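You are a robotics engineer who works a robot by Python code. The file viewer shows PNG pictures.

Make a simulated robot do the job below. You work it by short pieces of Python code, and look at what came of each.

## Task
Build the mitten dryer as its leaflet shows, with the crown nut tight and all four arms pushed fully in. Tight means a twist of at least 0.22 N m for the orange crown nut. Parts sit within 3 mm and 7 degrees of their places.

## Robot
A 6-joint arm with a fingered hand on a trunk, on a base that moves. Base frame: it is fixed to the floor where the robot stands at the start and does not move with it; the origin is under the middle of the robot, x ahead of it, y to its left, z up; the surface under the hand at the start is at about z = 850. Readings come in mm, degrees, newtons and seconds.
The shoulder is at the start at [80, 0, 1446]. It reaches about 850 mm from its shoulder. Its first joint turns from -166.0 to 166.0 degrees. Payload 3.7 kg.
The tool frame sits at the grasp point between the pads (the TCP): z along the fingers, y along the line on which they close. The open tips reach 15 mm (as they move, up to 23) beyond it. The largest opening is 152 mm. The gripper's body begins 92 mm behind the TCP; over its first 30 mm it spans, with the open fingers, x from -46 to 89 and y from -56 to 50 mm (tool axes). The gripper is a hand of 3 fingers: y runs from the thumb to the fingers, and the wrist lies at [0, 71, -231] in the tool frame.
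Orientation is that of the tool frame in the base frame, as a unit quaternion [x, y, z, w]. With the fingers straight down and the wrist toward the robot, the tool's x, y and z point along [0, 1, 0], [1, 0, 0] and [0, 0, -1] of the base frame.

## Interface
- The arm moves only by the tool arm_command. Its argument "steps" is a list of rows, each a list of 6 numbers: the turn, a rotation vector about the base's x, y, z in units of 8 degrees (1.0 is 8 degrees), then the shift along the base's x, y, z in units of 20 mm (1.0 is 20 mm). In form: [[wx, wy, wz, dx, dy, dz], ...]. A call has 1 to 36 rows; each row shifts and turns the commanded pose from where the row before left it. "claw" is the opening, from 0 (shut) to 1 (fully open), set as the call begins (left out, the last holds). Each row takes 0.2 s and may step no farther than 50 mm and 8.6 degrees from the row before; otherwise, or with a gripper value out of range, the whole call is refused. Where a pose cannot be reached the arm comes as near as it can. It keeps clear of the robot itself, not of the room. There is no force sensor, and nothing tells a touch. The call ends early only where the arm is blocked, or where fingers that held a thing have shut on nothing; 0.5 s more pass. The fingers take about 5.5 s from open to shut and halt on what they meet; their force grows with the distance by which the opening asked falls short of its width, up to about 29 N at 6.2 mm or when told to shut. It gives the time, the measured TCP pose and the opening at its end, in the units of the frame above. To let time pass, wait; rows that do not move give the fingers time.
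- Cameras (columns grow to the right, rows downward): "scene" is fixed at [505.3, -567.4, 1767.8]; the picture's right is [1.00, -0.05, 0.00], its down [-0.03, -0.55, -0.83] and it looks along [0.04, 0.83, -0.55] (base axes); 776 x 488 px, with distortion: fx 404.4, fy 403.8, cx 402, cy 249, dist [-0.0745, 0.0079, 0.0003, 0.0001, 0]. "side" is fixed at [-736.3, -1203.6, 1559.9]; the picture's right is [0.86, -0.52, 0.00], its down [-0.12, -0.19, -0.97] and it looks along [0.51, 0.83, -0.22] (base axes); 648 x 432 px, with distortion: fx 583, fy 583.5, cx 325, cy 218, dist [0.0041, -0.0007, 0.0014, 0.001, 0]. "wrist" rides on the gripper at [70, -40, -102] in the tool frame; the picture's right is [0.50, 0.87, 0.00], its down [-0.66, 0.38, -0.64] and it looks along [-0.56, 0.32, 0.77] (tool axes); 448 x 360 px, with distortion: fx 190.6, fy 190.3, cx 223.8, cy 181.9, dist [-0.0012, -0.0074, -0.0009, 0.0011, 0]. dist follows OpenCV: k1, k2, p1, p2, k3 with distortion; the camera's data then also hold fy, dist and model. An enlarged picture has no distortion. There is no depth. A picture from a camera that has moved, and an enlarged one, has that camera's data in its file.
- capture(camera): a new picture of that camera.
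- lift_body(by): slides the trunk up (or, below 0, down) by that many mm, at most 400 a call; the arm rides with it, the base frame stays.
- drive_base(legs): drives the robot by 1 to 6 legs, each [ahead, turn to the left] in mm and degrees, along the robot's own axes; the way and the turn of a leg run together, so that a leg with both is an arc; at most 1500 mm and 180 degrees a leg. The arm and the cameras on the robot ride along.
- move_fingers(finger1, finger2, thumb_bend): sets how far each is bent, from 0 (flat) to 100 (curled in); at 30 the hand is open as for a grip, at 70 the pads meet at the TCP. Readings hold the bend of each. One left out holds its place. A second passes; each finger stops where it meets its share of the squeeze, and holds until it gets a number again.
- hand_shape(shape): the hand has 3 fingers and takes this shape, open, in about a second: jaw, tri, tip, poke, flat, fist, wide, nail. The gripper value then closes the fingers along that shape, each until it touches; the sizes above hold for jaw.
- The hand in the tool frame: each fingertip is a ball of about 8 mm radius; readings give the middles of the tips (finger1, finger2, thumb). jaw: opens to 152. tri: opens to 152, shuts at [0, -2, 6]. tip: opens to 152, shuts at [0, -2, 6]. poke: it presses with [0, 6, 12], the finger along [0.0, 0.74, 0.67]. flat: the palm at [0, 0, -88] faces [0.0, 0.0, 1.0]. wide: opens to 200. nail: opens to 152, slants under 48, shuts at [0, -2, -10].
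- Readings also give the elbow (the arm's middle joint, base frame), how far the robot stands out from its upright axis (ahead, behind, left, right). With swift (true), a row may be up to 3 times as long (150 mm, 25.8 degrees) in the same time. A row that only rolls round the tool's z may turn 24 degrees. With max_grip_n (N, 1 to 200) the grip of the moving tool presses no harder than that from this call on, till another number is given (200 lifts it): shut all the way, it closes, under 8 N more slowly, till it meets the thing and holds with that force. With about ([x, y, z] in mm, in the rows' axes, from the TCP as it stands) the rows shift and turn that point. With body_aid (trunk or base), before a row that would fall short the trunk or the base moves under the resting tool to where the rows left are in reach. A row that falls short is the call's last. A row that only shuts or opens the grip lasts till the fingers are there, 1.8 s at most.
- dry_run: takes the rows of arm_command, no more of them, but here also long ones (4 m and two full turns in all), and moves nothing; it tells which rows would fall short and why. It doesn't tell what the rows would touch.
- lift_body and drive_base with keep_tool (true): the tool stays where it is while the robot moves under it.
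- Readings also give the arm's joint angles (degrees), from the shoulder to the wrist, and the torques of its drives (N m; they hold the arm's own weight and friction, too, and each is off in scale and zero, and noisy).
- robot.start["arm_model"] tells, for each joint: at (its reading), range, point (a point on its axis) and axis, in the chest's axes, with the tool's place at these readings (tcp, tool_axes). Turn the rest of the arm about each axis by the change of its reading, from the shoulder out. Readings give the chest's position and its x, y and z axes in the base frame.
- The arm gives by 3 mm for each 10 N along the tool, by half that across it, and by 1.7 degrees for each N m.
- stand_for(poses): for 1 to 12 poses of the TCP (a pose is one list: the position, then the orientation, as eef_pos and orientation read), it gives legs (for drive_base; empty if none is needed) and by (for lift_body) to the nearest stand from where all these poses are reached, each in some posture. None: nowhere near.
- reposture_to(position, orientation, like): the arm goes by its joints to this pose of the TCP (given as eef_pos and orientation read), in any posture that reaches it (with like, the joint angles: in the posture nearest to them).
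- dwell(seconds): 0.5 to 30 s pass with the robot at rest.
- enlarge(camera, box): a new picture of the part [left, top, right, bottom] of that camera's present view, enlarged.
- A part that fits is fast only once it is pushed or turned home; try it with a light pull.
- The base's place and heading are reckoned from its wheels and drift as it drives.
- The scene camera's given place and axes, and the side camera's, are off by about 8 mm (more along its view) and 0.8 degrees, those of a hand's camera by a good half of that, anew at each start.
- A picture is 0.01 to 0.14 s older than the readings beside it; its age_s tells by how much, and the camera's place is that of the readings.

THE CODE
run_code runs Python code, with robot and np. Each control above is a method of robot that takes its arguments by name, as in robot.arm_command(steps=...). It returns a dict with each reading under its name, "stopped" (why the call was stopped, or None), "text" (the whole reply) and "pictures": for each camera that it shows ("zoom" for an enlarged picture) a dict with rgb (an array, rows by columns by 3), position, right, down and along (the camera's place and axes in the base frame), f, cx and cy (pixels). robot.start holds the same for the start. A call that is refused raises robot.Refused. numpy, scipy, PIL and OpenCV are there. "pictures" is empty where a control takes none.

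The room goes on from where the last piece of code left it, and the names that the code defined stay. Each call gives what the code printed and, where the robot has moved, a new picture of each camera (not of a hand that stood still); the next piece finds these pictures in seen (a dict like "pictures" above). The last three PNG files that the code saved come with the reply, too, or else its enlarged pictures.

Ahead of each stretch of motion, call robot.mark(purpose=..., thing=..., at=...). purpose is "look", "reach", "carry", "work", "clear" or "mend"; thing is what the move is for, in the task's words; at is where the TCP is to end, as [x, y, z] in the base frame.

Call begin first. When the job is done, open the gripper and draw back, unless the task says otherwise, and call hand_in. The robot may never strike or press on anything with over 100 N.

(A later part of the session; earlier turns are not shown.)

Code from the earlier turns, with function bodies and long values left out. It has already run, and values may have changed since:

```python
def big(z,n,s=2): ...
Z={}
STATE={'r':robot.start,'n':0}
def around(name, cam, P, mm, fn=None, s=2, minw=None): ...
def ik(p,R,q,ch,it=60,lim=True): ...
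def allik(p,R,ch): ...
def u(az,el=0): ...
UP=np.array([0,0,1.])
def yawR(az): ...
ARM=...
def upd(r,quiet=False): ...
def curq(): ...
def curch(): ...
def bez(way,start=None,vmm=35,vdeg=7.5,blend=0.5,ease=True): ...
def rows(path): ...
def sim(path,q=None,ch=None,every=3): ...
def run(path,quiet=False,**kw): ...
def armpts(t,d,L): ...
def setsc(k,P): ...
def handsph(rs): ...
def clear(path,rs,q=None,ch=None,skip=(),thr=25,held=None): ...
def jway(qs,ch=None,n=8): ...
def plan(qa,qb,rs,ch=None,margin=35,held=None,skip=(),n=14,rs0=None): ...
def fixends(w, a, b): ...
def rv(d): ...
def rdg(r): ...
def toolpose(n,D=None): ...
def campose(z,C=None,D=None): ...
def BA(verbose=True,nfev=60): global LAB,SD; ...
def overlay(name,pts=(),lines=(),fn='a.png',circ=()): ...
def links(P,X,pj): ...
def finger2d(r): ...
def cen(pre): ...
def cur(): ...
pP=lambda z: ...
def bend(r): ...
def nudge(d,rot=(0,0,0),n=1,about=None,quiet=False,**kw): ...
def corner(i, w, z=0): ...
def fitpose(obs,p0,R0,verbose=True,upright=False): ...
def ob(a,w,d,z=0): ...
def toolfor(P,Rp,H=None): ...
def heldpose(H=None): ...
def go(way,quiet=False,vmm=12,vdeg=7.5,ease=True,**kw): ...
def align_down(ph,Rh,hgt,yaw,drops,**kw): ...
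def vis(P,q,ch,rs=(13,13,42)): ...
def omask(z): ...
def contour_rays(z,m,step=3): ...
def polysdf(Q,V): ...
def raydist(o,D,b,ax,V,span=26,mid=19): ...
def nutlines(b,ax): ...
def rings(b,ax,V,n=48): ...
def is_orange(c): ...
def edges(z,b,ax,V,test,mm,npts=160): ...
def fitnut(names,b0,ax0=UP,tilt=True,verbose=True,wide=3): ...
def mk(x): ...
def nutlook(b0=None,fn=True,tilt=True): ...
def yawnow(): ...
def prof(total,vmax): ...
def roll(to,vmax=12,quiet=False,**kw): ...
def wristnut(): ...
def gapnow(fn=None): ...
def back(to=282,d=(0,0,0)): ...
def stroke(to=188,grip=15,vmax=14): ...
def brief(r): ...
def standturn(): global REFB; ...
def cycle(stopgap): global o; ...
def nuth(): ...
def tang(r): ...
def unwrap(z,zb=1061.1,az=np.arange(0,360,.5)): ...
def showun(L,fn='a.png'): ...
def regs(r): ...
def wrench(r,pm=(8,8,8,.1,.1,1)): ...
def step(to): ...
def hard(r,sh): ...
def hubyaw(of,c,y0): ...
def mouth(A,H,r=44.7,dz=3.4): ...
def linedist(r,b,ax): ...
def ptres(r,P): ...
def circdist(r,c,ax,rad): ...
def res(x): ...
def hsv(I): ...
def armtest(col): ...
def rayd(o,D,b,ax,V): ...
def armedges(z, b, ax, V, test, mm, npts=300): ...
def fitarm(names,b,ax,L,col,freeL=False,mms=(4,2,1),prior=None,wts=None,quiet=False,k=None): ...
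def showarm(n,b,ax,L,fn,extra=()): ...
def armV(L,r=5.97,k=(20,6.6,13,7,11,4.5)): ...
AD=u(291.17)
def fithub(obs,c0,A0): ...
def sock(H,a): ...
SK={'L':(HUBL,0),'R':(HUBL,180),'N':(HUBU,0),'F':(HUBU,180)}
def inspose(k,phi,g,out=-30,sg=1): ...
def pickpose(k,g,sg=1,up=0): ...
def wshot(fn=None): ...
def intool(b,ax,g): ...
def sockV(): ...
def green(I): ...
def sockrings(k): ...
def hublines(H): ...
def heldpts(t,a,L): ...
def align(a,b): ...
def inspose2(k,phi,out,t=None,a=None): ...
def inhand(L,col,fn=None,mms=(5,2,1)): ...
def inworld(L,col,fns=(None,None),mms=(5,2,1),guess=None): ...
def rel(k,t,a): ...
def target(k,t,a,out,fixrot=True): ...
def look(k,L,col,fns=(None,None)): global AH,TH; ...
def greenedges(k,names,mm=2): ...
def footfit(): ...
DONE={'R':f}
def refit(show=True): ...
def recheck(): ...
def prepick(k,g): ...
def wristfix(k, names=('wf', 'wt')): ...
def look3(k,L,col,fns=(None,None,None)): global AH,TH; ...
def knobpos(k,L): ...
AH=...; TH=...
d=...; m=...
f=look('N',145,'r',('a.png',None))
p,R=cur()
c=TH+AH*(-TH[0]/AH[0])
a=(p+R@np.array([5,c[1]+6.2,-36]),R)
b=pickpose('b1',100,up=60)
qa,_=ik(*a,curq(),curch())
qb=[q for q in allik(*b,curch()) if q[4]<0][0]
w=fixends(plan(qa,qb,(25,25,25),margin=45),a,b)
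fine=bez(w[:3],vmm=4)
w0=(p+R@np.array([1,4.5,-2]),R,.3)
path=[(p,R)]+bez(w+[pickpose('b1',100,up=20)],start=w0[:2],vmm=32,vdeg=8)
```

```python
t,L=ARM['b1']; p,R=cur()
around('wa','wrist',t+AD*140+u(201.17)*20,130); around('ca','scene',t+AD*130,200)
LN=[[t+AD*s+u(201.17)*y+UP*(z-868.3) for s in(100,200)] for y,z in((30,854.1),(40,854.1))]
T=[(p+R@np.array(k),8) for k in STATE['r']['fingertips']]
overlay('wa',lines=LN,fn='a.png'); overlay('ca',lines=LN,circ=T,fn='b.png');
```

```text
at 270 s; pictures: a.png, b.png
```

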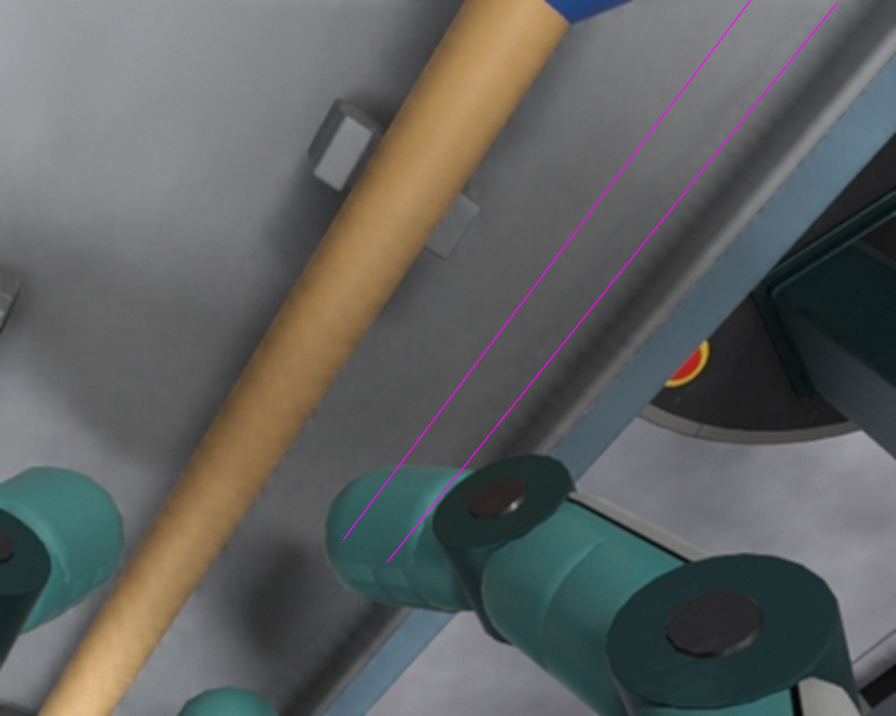

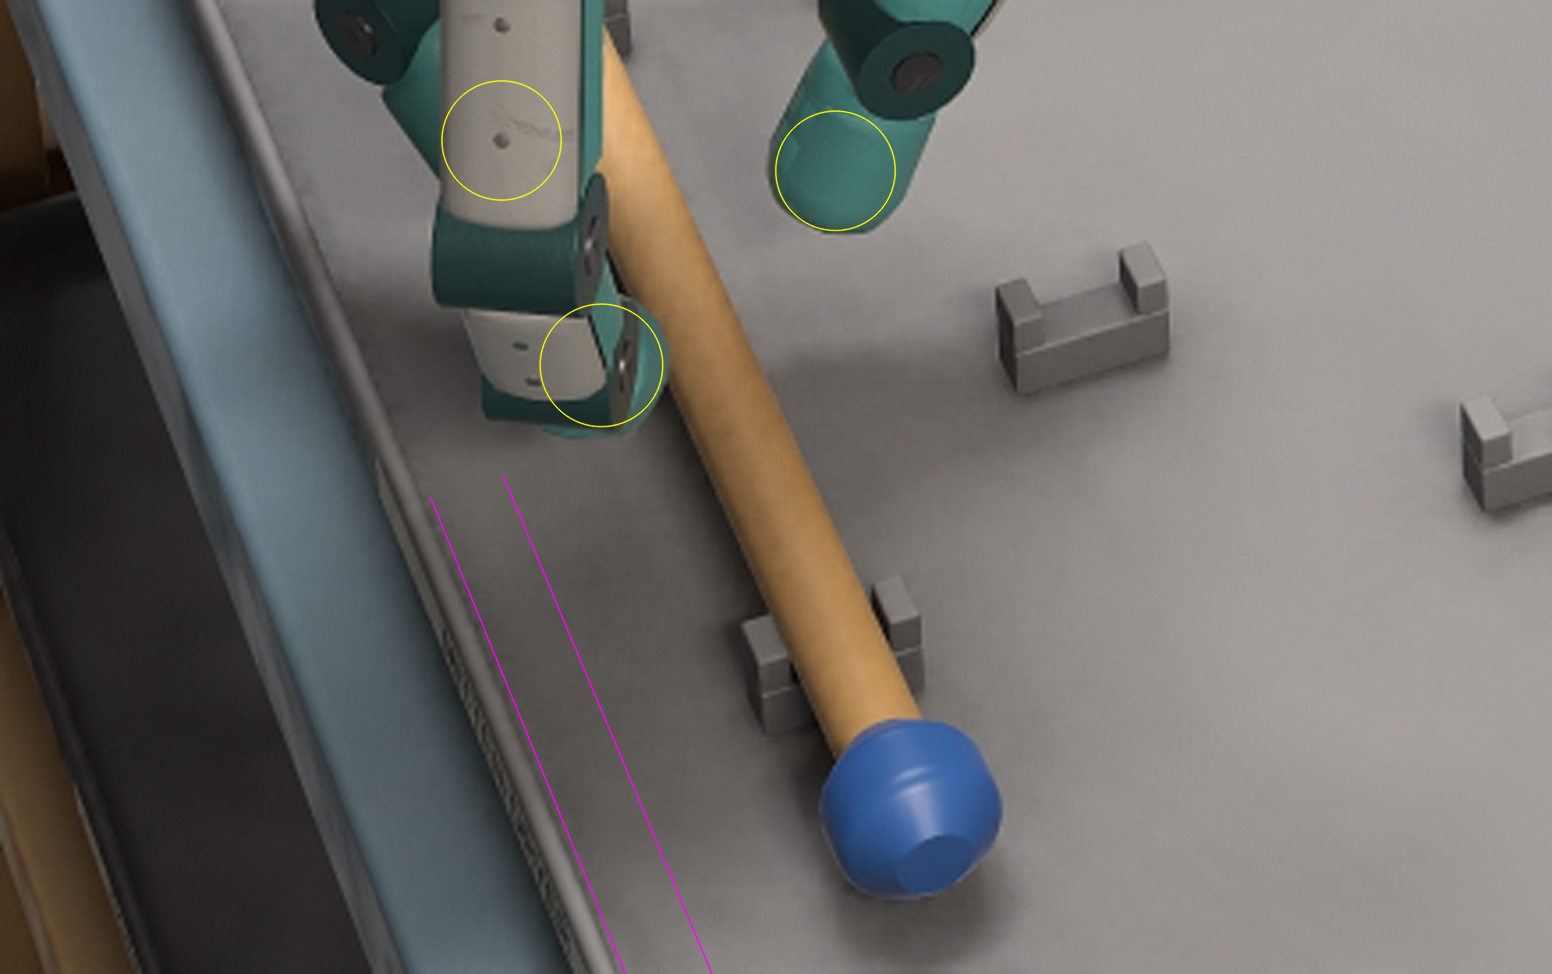

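```python
p,R=cur()
r=go([(p+R@np.array([2.4,-1.3,8]),yawR(201.17)),(p+R@np.array([2.4,-1.3,20.7]),yawR(201.17))],vmm=9,max_grip_n=20)
wshot(); f=fitarm(['wf'],t,AD,L,'b'); intool(t,AD,0); TH,AH=intool(f[0],f[1],0); c=TH+AH*100
if abs(c[2]-7.6)<1.8 and abs(c[1]+5)<2.5:
    r=upd(robot.move_fingers(finger1=bend(12.5),finger2=bend(12.5),thumb_bend=bend(7)))
    TH,AH=inhand(200,'b','a.png',mms=(3,2,1)); print(wrench(r)[0])
    setsc('b1',None); p,R=cur()
    a=(p+UP*40,R); b=inspose2('L',-97,32)
    qa,_=ik(*a,curq(),curch()); S=[q for q in allik(*b,curch()) if q[4]<0]; print(qa,S)
    w=fixends(plan(qa,S[0],(15,15,16),margin=45,held=heldpts(TH,AH,200)),a,b)
    path=bez(w+[inspose2('L',-97,8)],vmm=30,vdeg=8.2); print(len(path)); sim(path); clear(path[3:],(15,15,16),qa,thr=80,held=heldpts(TH,AH,200))
    print([ (P+Q@TH).round().tolist() for P,Q in path[-8:]], sock(*SK['L']))
```

```text
#118 {'stopped': None, 'time_s': 271.6, 'eef_pos': [386.6, 338.7, 875.4], 'orientation': [0.824, -0.566, 0.001, -0.002], 'width': 33.9, 'bend': [61.0, 61.0, 61.0], 'fingertips': [[22.8, 13.1, 6.2], [-22.3, 13.2, 5.6], [0.1, -26.2, 6.3]], 'joint angles': [-60.4, 15.9, 0.0, 109.9, -24.3, -92.4, -148.9], 'joint torques': [2.37, 8.12, 1.59, 4.09, -0.2, 0.65, 0.26], 'chest position': [60.2, 0.5, 1298.7]}
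  off by [ 1.7  -1.93 -0.13] [ 0.11 -0.24 -0.2 ]
arm tip [352.89 434.93 867.07] az -69.16 el -0.25 L 200.0 ['wf 219/299 rms0.19 mean-0.03 tip7 knob62']
  in tool: s=102.7 y=-4.81 z=6.37, tilt y -0.20 z -0.02
  in tool: s=102.0 y=-3.67 z=8.04, tilt y 0.13 z 0.23
#119 {'stopped': None, 'time_s': 272.8, 'eef_pos': [386.3, 339.3, 875.6], 'orientation': [0.824, -0.566, 0.001, -0.002], 'width': 11.8, 'bend': [64.0, 64.0, 69.0], 'fingertips': [[15.0, 9.9, 9.0], [-14.9, 9.1, 9.2], [0.4, -14.3, 8.4]], 'joint angles': [-60.4, 16.0, 0.0, 109.9, -24.3, -92.4, -149.0], 'joint torques': [1.31, 7.62, 1.92, 3.43, -0.04, 0.3, 0.27], 'chest position': [60.5, 0.6, 1298.7]}
arm tip [351.82 434.98 867.48] az -68.87 el -0.26 L 200.0 ['wf 202/298 rms0.20 mean-0.06 tip6 knob62', 'wt 247/257 rms0.11 mean-0.01 tip31 knob0']
  in tool: s=101.9 y=-2.79 z=8.11, tilt y -0.13 z 0.24
[-0.95 -0.12 -1.54 -0.04 -0.01 -0.  ]
[ -60.28   19.52  114.47  -24.52  -99.75 -152.46] [array([ -0.03,   4.62, 116.6 ,  40.18, -65.68,  13.39])]
31
0 [386. 339. 875.] [ -60.   16.  110.  -24.  -92. -149.] e0.0 dq0 elb [203. 111. 980.] wr [ 319.  313. 1105.]
3 [398. 329. 922.] [ -55.   19.  117.  -20. -102. -147.] e0.0 dq4 elb [224. 121. 989.] wr [ 342.  290. 1154.]
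6 [431. 303. 943.] [ -41.   19.  122.   -9. -106. -133.] e0.0 dq5 elb [249.  95. 987.] wr [ 395.  222. 1167.]
9 [464. 274. 961.] [ -27.   17.  124.    3. -107. -117.] e0.0 dq6 elb [261.  62. 983.] wr [ 431.  150. 1165.]
12 [496. 248. 974.] [ -15.   14.  123.   16. -104. -100.] e0.0 dq6 elb [256.  32. 977.] wr [ 451.   85. 1146.]
15 [526. 224. 986.] [ -6.  11. 121.  26. -98. -83.] e0.0 dq6 elb [238.  11. 970.] wr [ 455.   35. 1118.]
18 [554. 198. 997.] [ -0.   7. 119.  34. -92. -66.] e0.0 dq6 elb [216.   1. 964.] wr [ 448.    2. 1090.]
21 [ 585.  169. 1009.] [  3.   4. 118.  39. -84. -47.] e0.0 dq7 elb [198.  -2. 960.] wr [ 438.  -12. 1069.]
24 [ 618.  138. 1021.] [  3.   3. 118.  41. -77. -25.] e0.0 dq8 elb [191.  -2. 959.] wr [ 434.  -13. 1061.]
27 [ 652.  106. 1033.] [  1.   4. 117.  41. -70.  -0.] e0.0 dq8 elb [196.  -0. 960.] wr [ 440.   -5. 1063.]
30 [ 671.   74. 1021.] [  3.   4. 113.  44. -65.   8.] e0.0 dq3 elb [201.  -3. 961.] wr [ 449.  -16. 1050.]
clear: {'post': (39.5, 'held', 27), 'table': (44.4, 'held', 4), 'foot': (53.2, 'held', 27), 'hub1': (2.0, 'held', 27), 'spacer': (32.4, 'held', 27), 'hub2': (57.9, 'f2', 27), 'nut': (79.9, 'f2', 27), 'crb1': (40.2, 'held', 0), 'crr1': (42.7, 'th', 0), 'crb2': (71.4, 'th', 2), 'inR': (68.0, 'held', 27), 'inN': (71.9, 'f2', 27)}
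[[680.0, 79.0, 1001.0], [684.0, 64.0, 994.0], [687.0, 51.0, 988.0], [690.0, 41.0, 981.0], [691.0, 32.0, 975.0], [692.0, 26.0, 968.0], [695.0, 16.0, 956.0], [697.0, 8.0, 948.0]] (array([698.54,   2.23, 942.15]), array([-0.18,  0.68,  0.71]), np.float64(104.66900082357654))
at 273 s; pictures: scene, wrist, side, a.png
```

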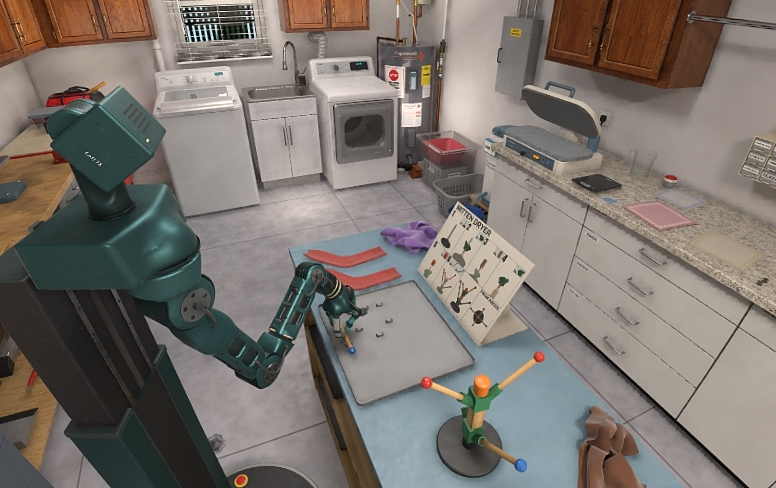

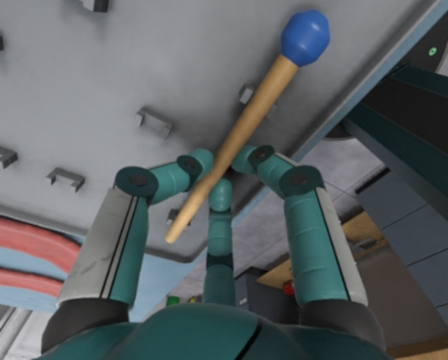

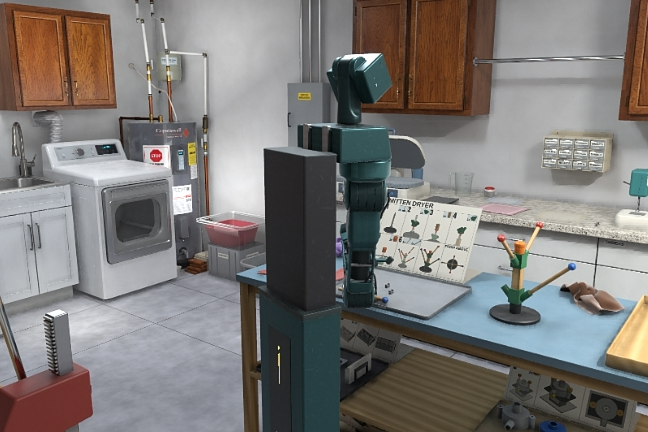

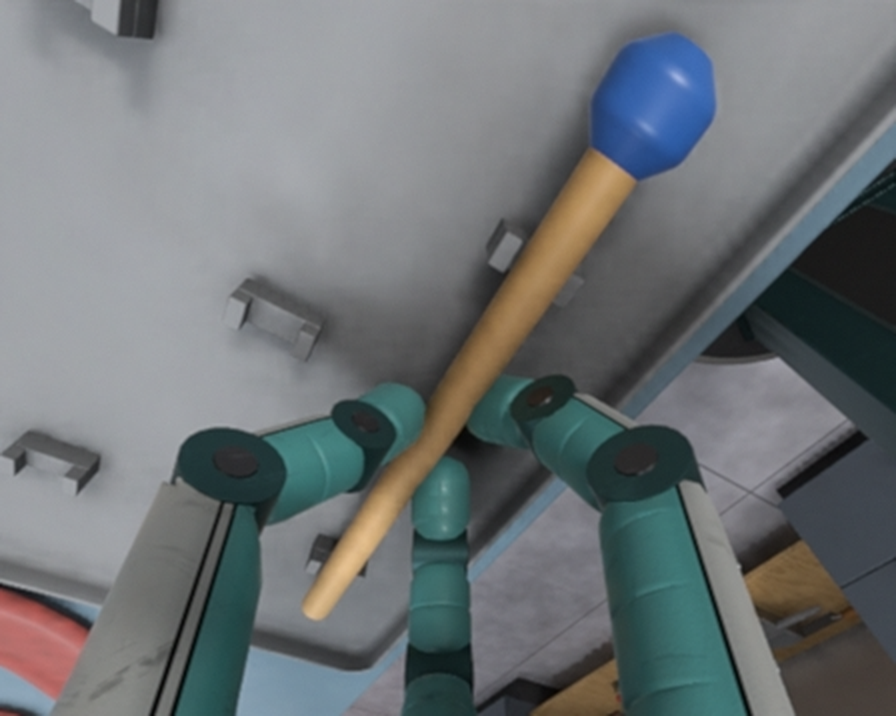

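```python
dr=robot.dry_run(steps=rows(path)); print(dr['text'][:300])
if 'every row is in reach' in dr['text']:
    robot.mark(purpose='carry',thing='long blue arm (second) to the left socket of the lower hub',at=inspose2('L',-97,0)[0].tolist())
    r=run(path)
    m,d,A=sock(*SK['L']); f=look3('L',200,'b',('a.png','b.png','c.png')); W0=wrench(r)[0]
```

```text
every row is in reach
fingertips at the last pose, as now bent (base frame): [[678.0, 80.0, 1039.0], [683.0, 60.0, 1018.0], [678.0, 86.0, 1013.0]]
#120 {'stopped': None, 'time_s': 279.3, 'eef_pos': [671.3, 74.9, 1021.2], 'orientation': [0.6, 0.309, 0.704, 0.222], 'width': 11.8, 'bend': [64.0, 64.0, 69.0], 'fingertips': [[15.0, 9.9, 9.0], [-16.2, 8.1, 9.0], [0.4, -13.2, 8.4]], 'joint angles': [2.7, 4.2, 0.0, 113.2, 43.5, -64.4, 8.5], 'joint torques': [1.79, 6.13, 1.38, 4.66, 0.6, 0.98, 0.13], 'chest position': [60.2, 0.3, 1298.7]}
  off by [-0.46  0.55 -0.11] [-0.09 -0.06 -0.04]
  wrist off [ 0.03  0.4  -0.37] [('ca', 160, 179), ('sa', 193, 214), ('ct', 131, 133), ('st', 242, 244), ('wf', 151, 252), ('wt', 170, 204)]
  in tool: s=101.9 y=-2.22 z=7.54, tilt y -0.13 z 0.17
  vs socket L: out 8.46 side 0.83 up 0.17 | tilt side 0.06 up -0.12
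  push 0.3 N, side -0.2, up -0.1
at 279 s; pictures: scene, wrist, side, c.png, a.png, b.png
```

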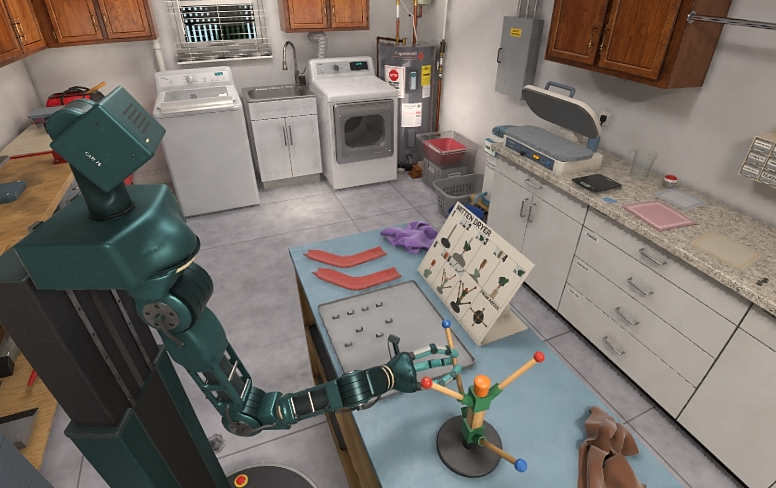

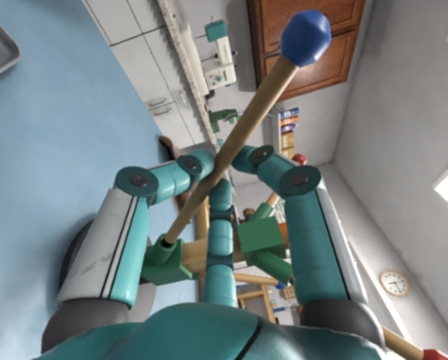

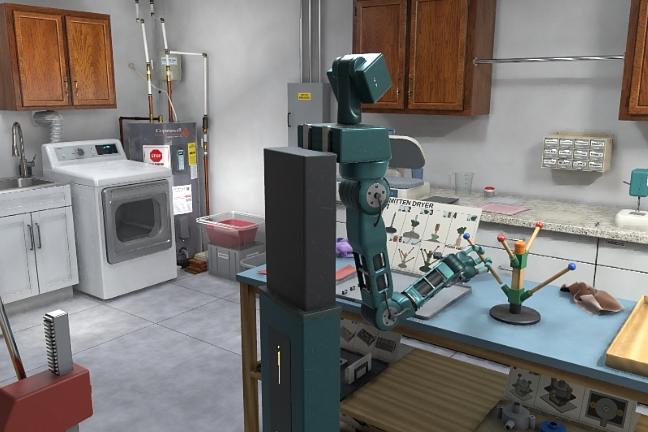

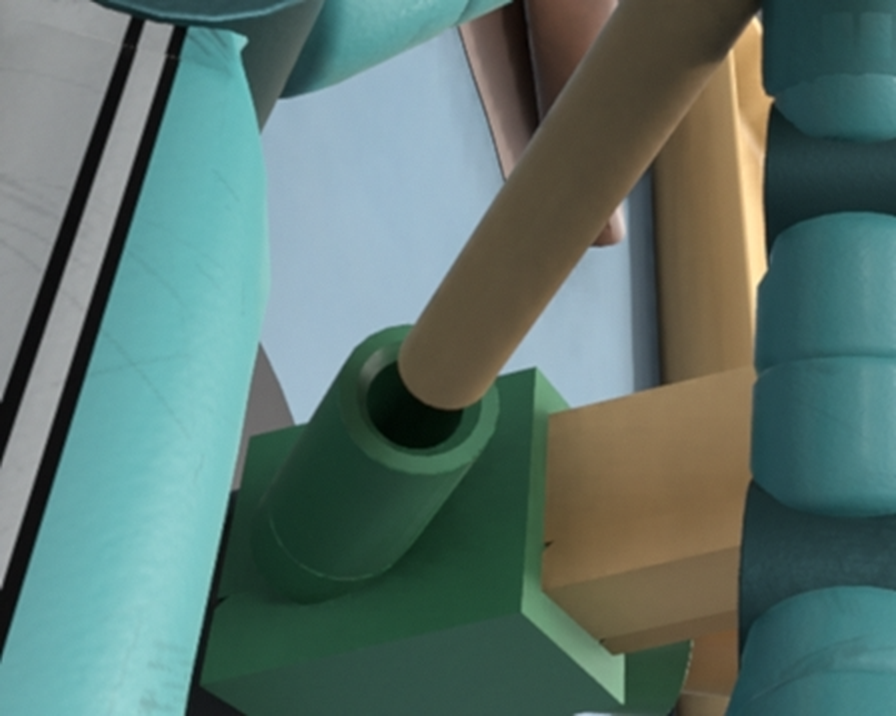

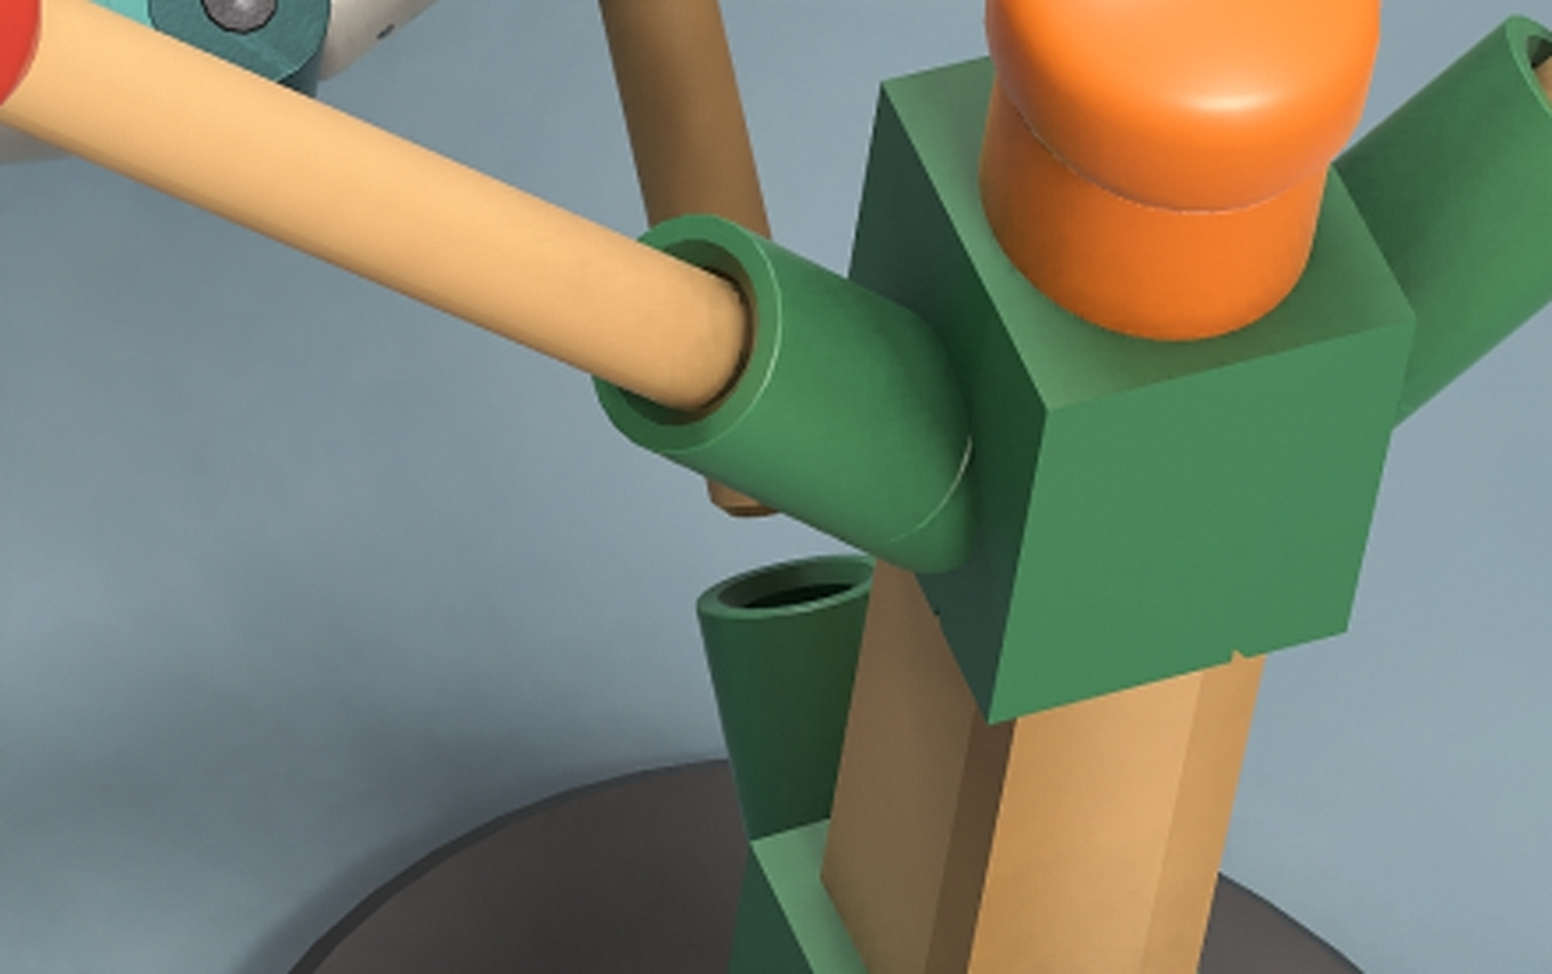

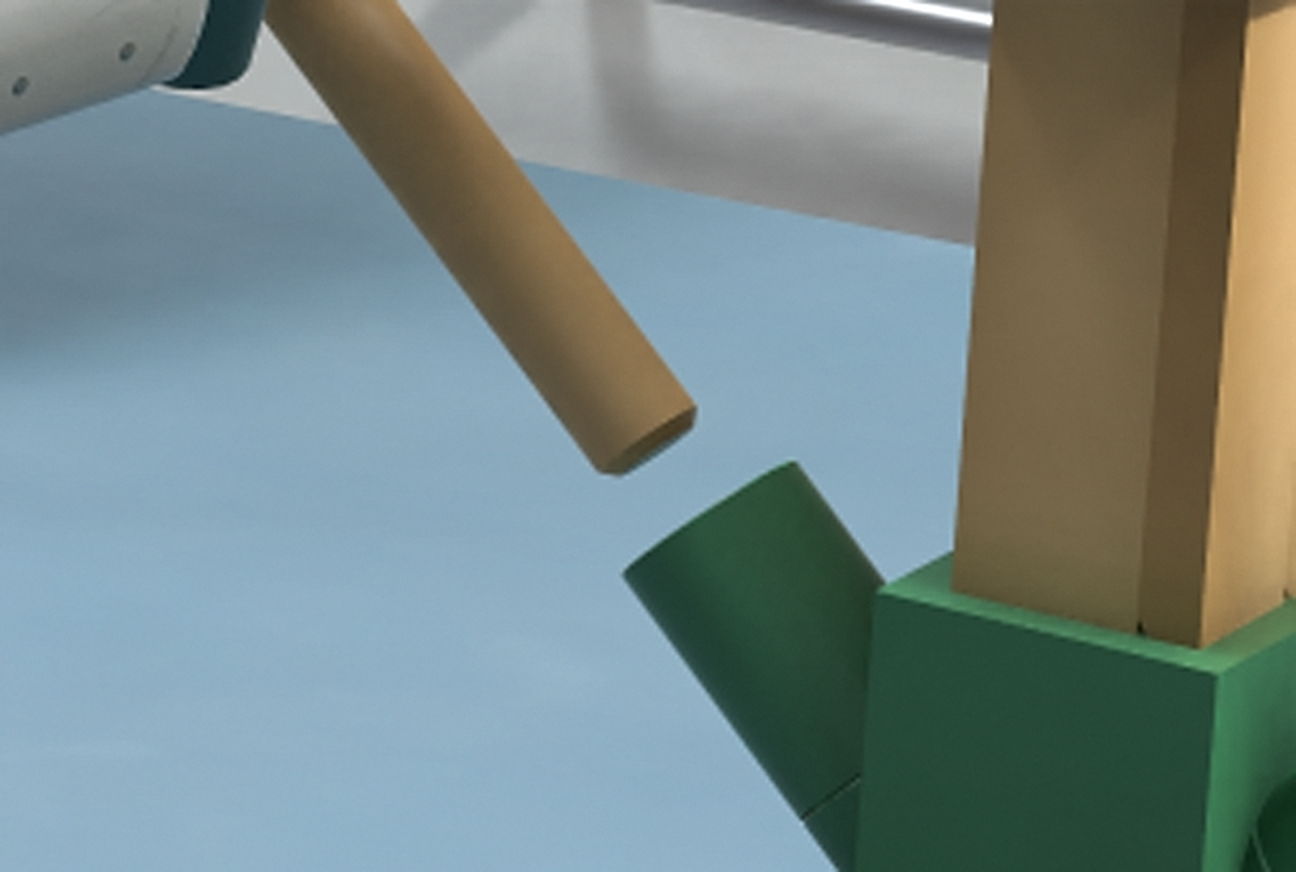

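```python
around('k0','side',m+d*178,130)
robot.mark(purpose='work',thing='long blue arm (second): push into its socket',at=target('L',*f,-30)[0].tolist())
e1=u(A+90); T0=target('L',*f,2); T1=target('L',*f,-28)
r=go([(T0[0]+e1*.4,T0[1]),(T1[0]+e1*.8,T1[1])],vmm=5)
f=look3('L',200,'b'); x=greenedges('L',['ct','st'])
if np.linalg.norm(x)<2.5 and (f[0]-m)@d<-22:
    r=nudge(-d*((f[0]-m)@d+29.5+7),n=4); f=look('L',200,'b',(None,'c.png')); greenedges('L',['ct','st']); footfit()
    around('k1','side',m+d*178,130,'b.png'); big(Z['k0'],'a.png',2)
```

```text
#121 {'stopped': None, 'time_s': 281.4, 'eef_pos': [678.9, 48.5, 995.6], 'orientation': [0.6, 0.31, 0.703, 0.221], 'width': 11.9, 'bend': [64.0, 64.0, 69.0], 'fingertips': [[15.0, 9.9, 9.0], [-16.2, 8.1, 9.0], [0.4, -13.2, 8.4]], 'joint angles': [7.5, 4.6, 0.0, 106.9, 49.0, -63.5, 0.4], 'joint torques': [2.25, 7.06, 1.31, 5.15, 0.7, 1.04, 0.13], 'chest position': [60.3, 0.5, 1298.7]}
  off by [ 1.11 -1.74  0.07] [-0.15  0.    0.1 ]
  wrist off [-0.43 -0.28 -0.11] [('ca', 124, 135), ('sa', 149, 164), ('ct', 37, 39), ('st', 93, 95), ('wf', 143, 231), ('wt', 105, 140)]
  in tool: s=101.4 y=-2.99 z=7.60, tilt y 0.17 z 0.28
  vs socket L: out -28.90 side 0.08 up 0.37 | tilt side -0.03 up 0.17
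  push 0.7 N, side -0.6, up 1.4
  socket shift: out -0.12 side 0.18 up -0.03 (n=112)
#122 {'stopped': None, 'time_s': 282.6, 'eef_pos': [679.3, 48.2, 993.8], 'orientation': [0.596, 0.312, 0.707, 0.22], 'width': 12.5, 'bend': [64.0, 64.0, 69.0], 'fingertips': [[15.7, 8.9, 9.1], [-15.6, 8.8, 8.4], [0.4, -13.2, 8.4]], 'joint angles': [8.0, 4.6, 0.0, 106.2, 49.9, -63.3, -1.0], 'joint torques': [4.94, 4.4, 1.64, 1.88, -0.4, 0.86, 0.83], 'chest position': [60.2, 2.4, 1299.4]}
  off by [-1.11  5.13  3.96] [-0.04 -0.45  0.35]
arm tip [703.93 -18.39 921.2 ] az 105.32 el 45.17 L 200.0 ['ca 124/138 rms0.11 mean0.01 tip0 knob18', 'sa 143/160 rms0.14 mean-0.03 tip0 knob35', 'ct 33/36 rms0.14 mean0.01 tip1 knob0', 'st 101/101 rms0.09 mean-0.15 tip0 knob0']
  in tool: s=101.4 y=-2.08 z=6.68, tilt y 0.32 z 0.35
  vs socket L: out -29.88 side 0.00 up 0.25 | tilt side 0.46 up 0.17
  push 8.9 N, side -1.1, up 0.7; stand shift
  socket shift: out -0.14 side 0.19 up -0.03 (n=112)
  foot [-2.08 -1.69  1.33] 253 0.17
at 283 s; pictures: scene, wrist, side, c.png, b.png, a.png
```

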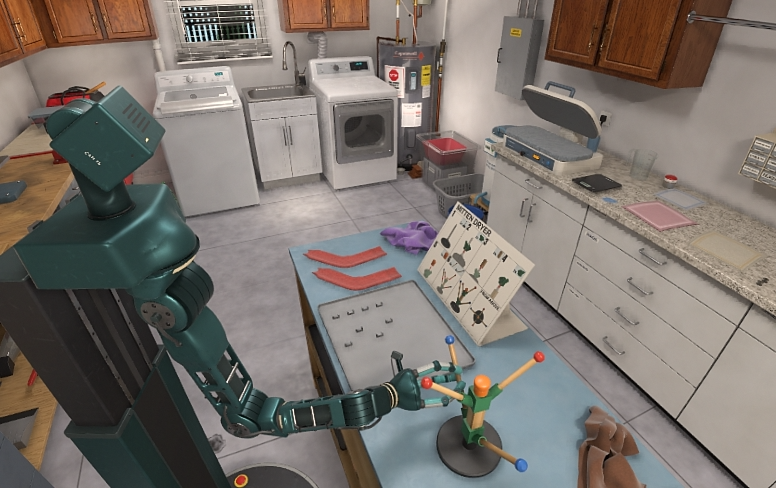

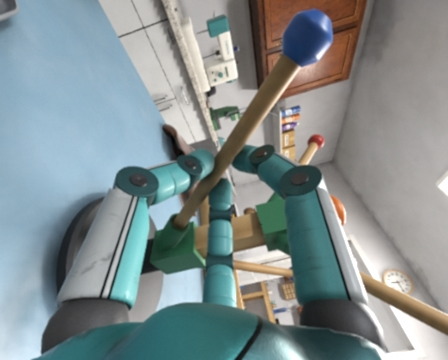

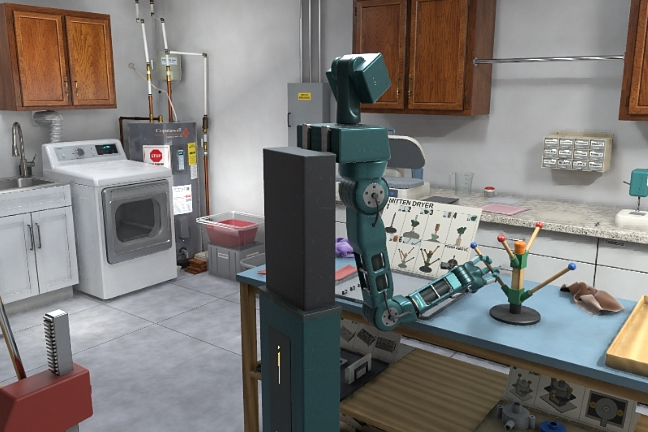

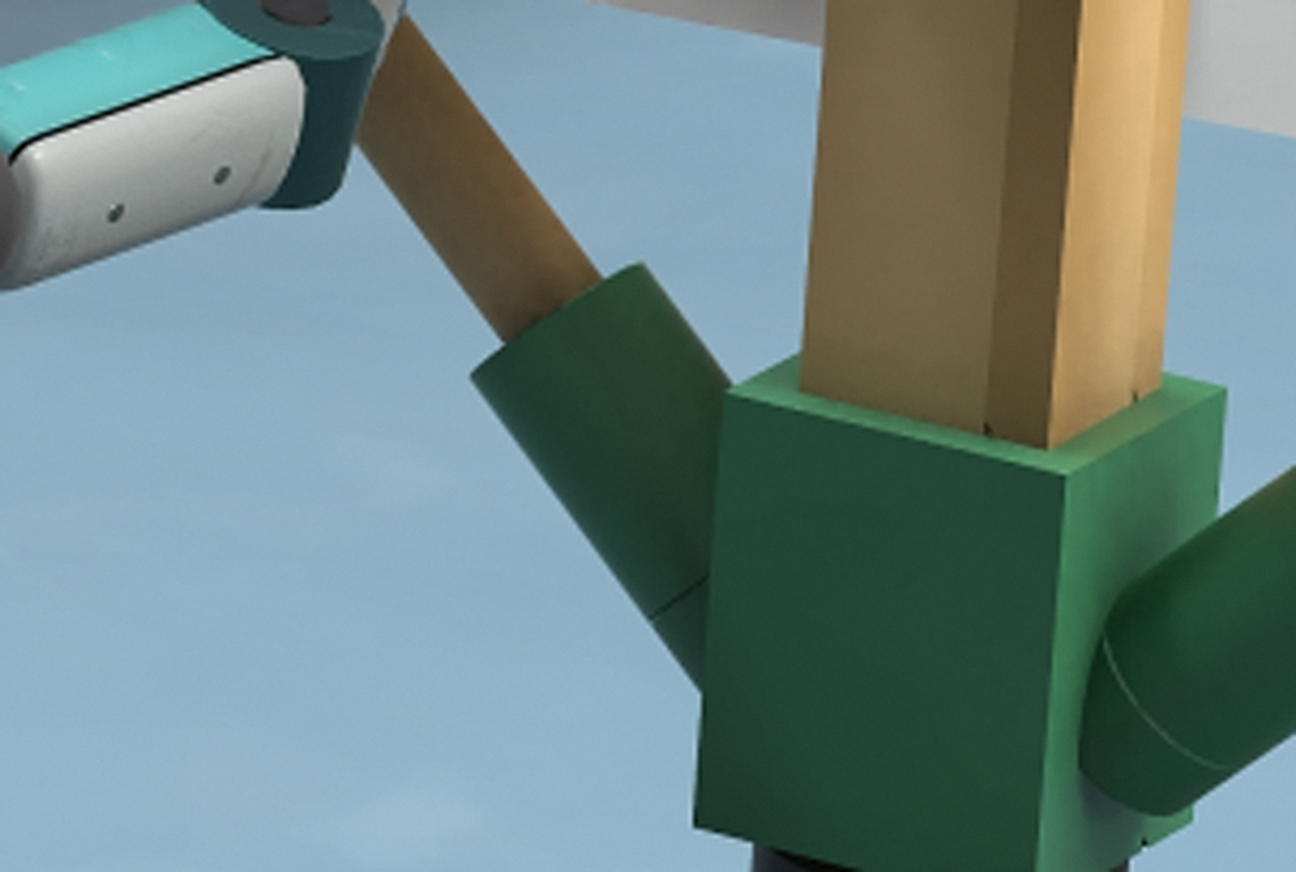

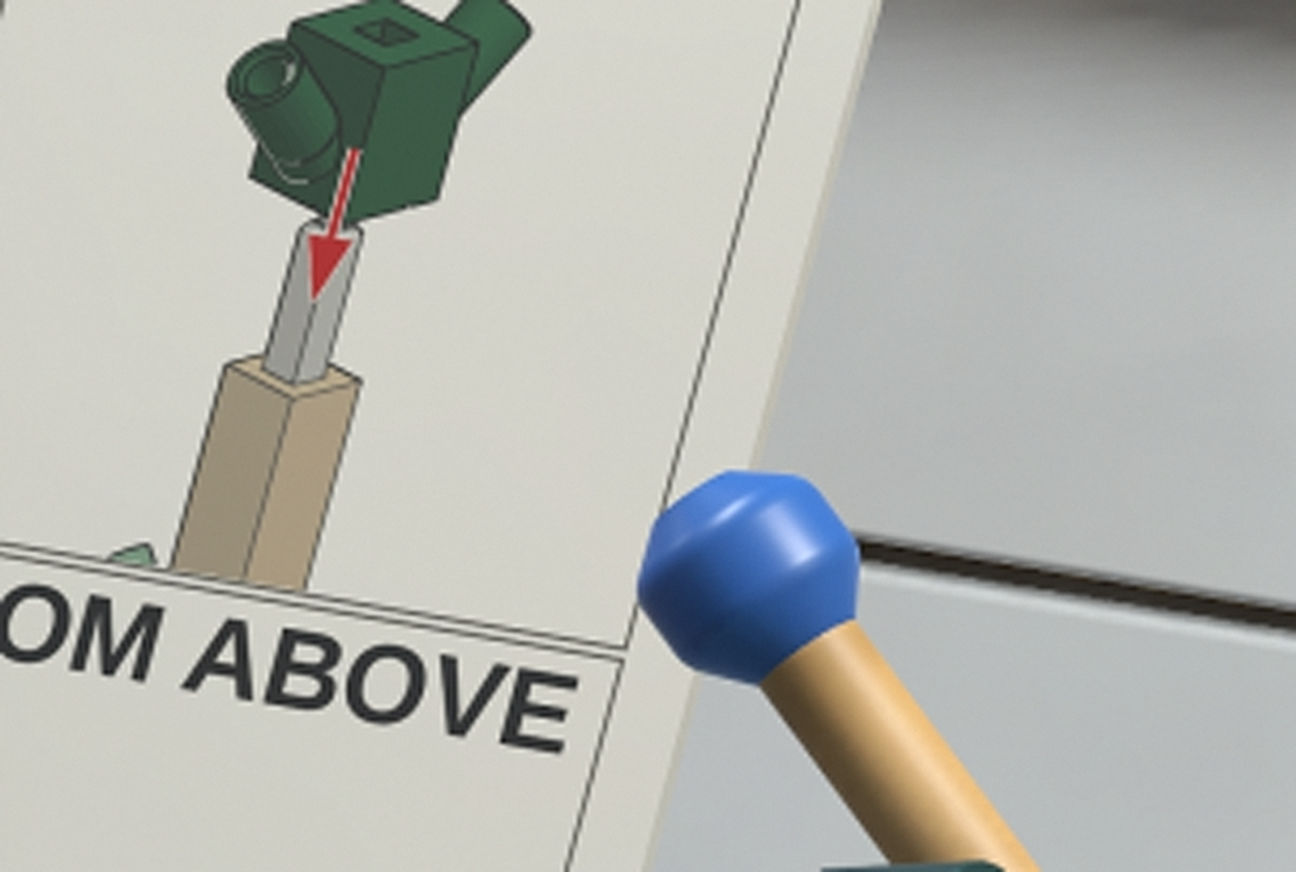

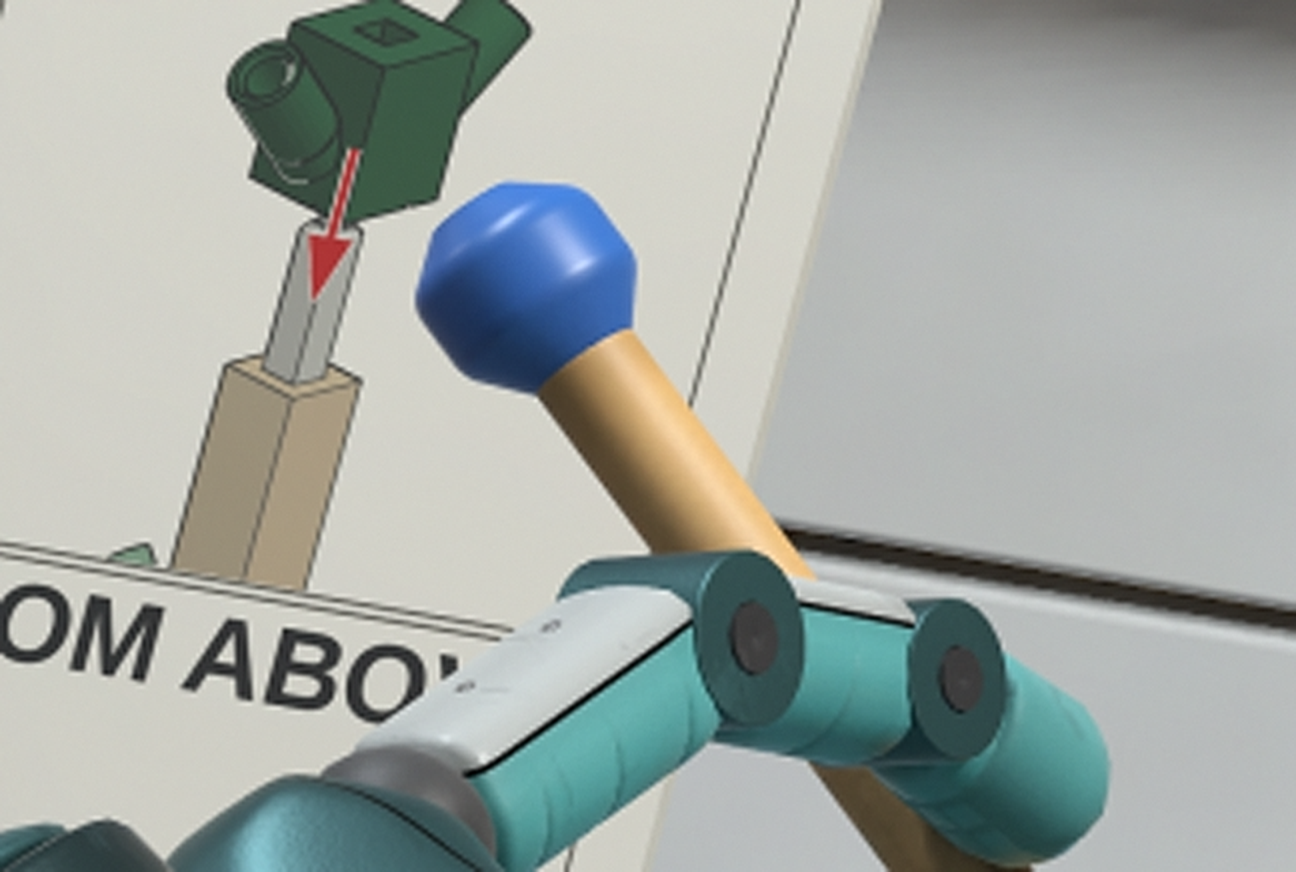

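```python
ov=7
for i in range(2):
    r=nudge(-d*3.5,n=2); ov+=3.5; f=look('L',200,'b'); x=greenedges('L',['ct','st']); c=TH+AH*101
    if np.linalg.norm(x)>1.2 or abs(c[2]-7.3)>2.2: break
footfit(); around('k2','side',m+d*178,130,'b.png'); around('wa','wrist',cur()[0],110,'a.png'); print(ov)
```

```text
#123 {'stopped': None, 'time_s': 283.2, 'eef_pos': [679.4, 47.7, 993.5], 'orientation': [0.594, 0.312, 0.708, 0.221], 'width': 12.4, 'bend': [64.0, 64.0, 69.0], 'fingertips': [[15.7, 8.9, 9.1], [-15.6, 8.8, 8.4], [0.4, -13.2, 8.4]], 'joint angles': [8.3, 4.7, 0.0, 105.6, 50.5, -63.2, -1.9], 'joint torques': [6.76, 2.86, 1.86, 0.7, -1.12, 0.97, 1.31], 'chest position': [59.3, 2.4, 1299.9]}
  off by [-0.69  1.55  1.86] [-0.04 -0.22  0.09]
arm tip [703.87 -18.39 921.3 ] az 105.28 el 45.26 L 200.0 ['ca 125/134 rms0.10 mean0.02 tip0 knob18', 'sa 150/164 rms0.15 mean-0.01 tip0 knob38', 'ct 33/35 rms0.15 mean-0.01 tip2 knob0', 'st 97/98 rms0.07 mean-0.14 tip0 knob0']
  in tool: s=100.3 y=-2.04 z=6.96, tilt y 0.48 z 0.62
  vs socket L: out -29.80 side 0.06 up 0.31 | tilt side 0.43 up 0.26
  push 12.8 N, side 0.4, up 0.6; stand shift
  socket shift: out -0.17 side 0.18 up -0.06 (n=113)
#124 {'stopped': None, 'time_s': 284.0, 'eef_pos': [679.5, 43.2, 991.8], 'orientation': [0.595, 0.312, 0.707, 0.221], 'width': 12.4, 'bend': [64.0, 65.0, 69.0], 'fingertips': [[15.7, 8.9, 9.1], [-14.3, 7.8, 8.1], [0.7, -14.3, 7.8]], 'joint angles': [8.8, 4.7, 0.0, 105.2, 51.0, -63.3, -2.7], 'joint torques': [6.6, 3.86, 1.38, 1.23, -1.03, 0.87, 1.27], 'chest position': [60.1, 1.2, 1299.3]}
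  off by [-0.19 -1.95  0.53] [-0.04  0.03 -0.02]
arm tip [703.69 -17.98 920.8 ] az 105.76 el 45.60 L 200.0 ['ca 125/137 rms0.10 mean0.03 tip0 knob16', 'sa 142/161 rms0.14 mean-0.02 tip0 knob35', 'ct 36/39 rms0.11 mean0.02 tip1 knob0', 'st 83/87 rms0.14 mean-0.14 tip0 knob0']
  in tool: s=96.0 y=-3.82 z=6.83, tilt y 0.89 z 0.28
  vs socket L: out -29.84 side 0.13 up -0.35 | tilt side 0.77 up 0.61
  push 12.7 N, side -1.0, up 1.4; stand shift
  socket shift: out -0.17 side 0.22 up -0.04 (n=114)
  foot [-2.08 -1.68  1.32] 252 0.17
14.0
at 284 s; pictures: scene, wrist, side, b.png, a.png
```

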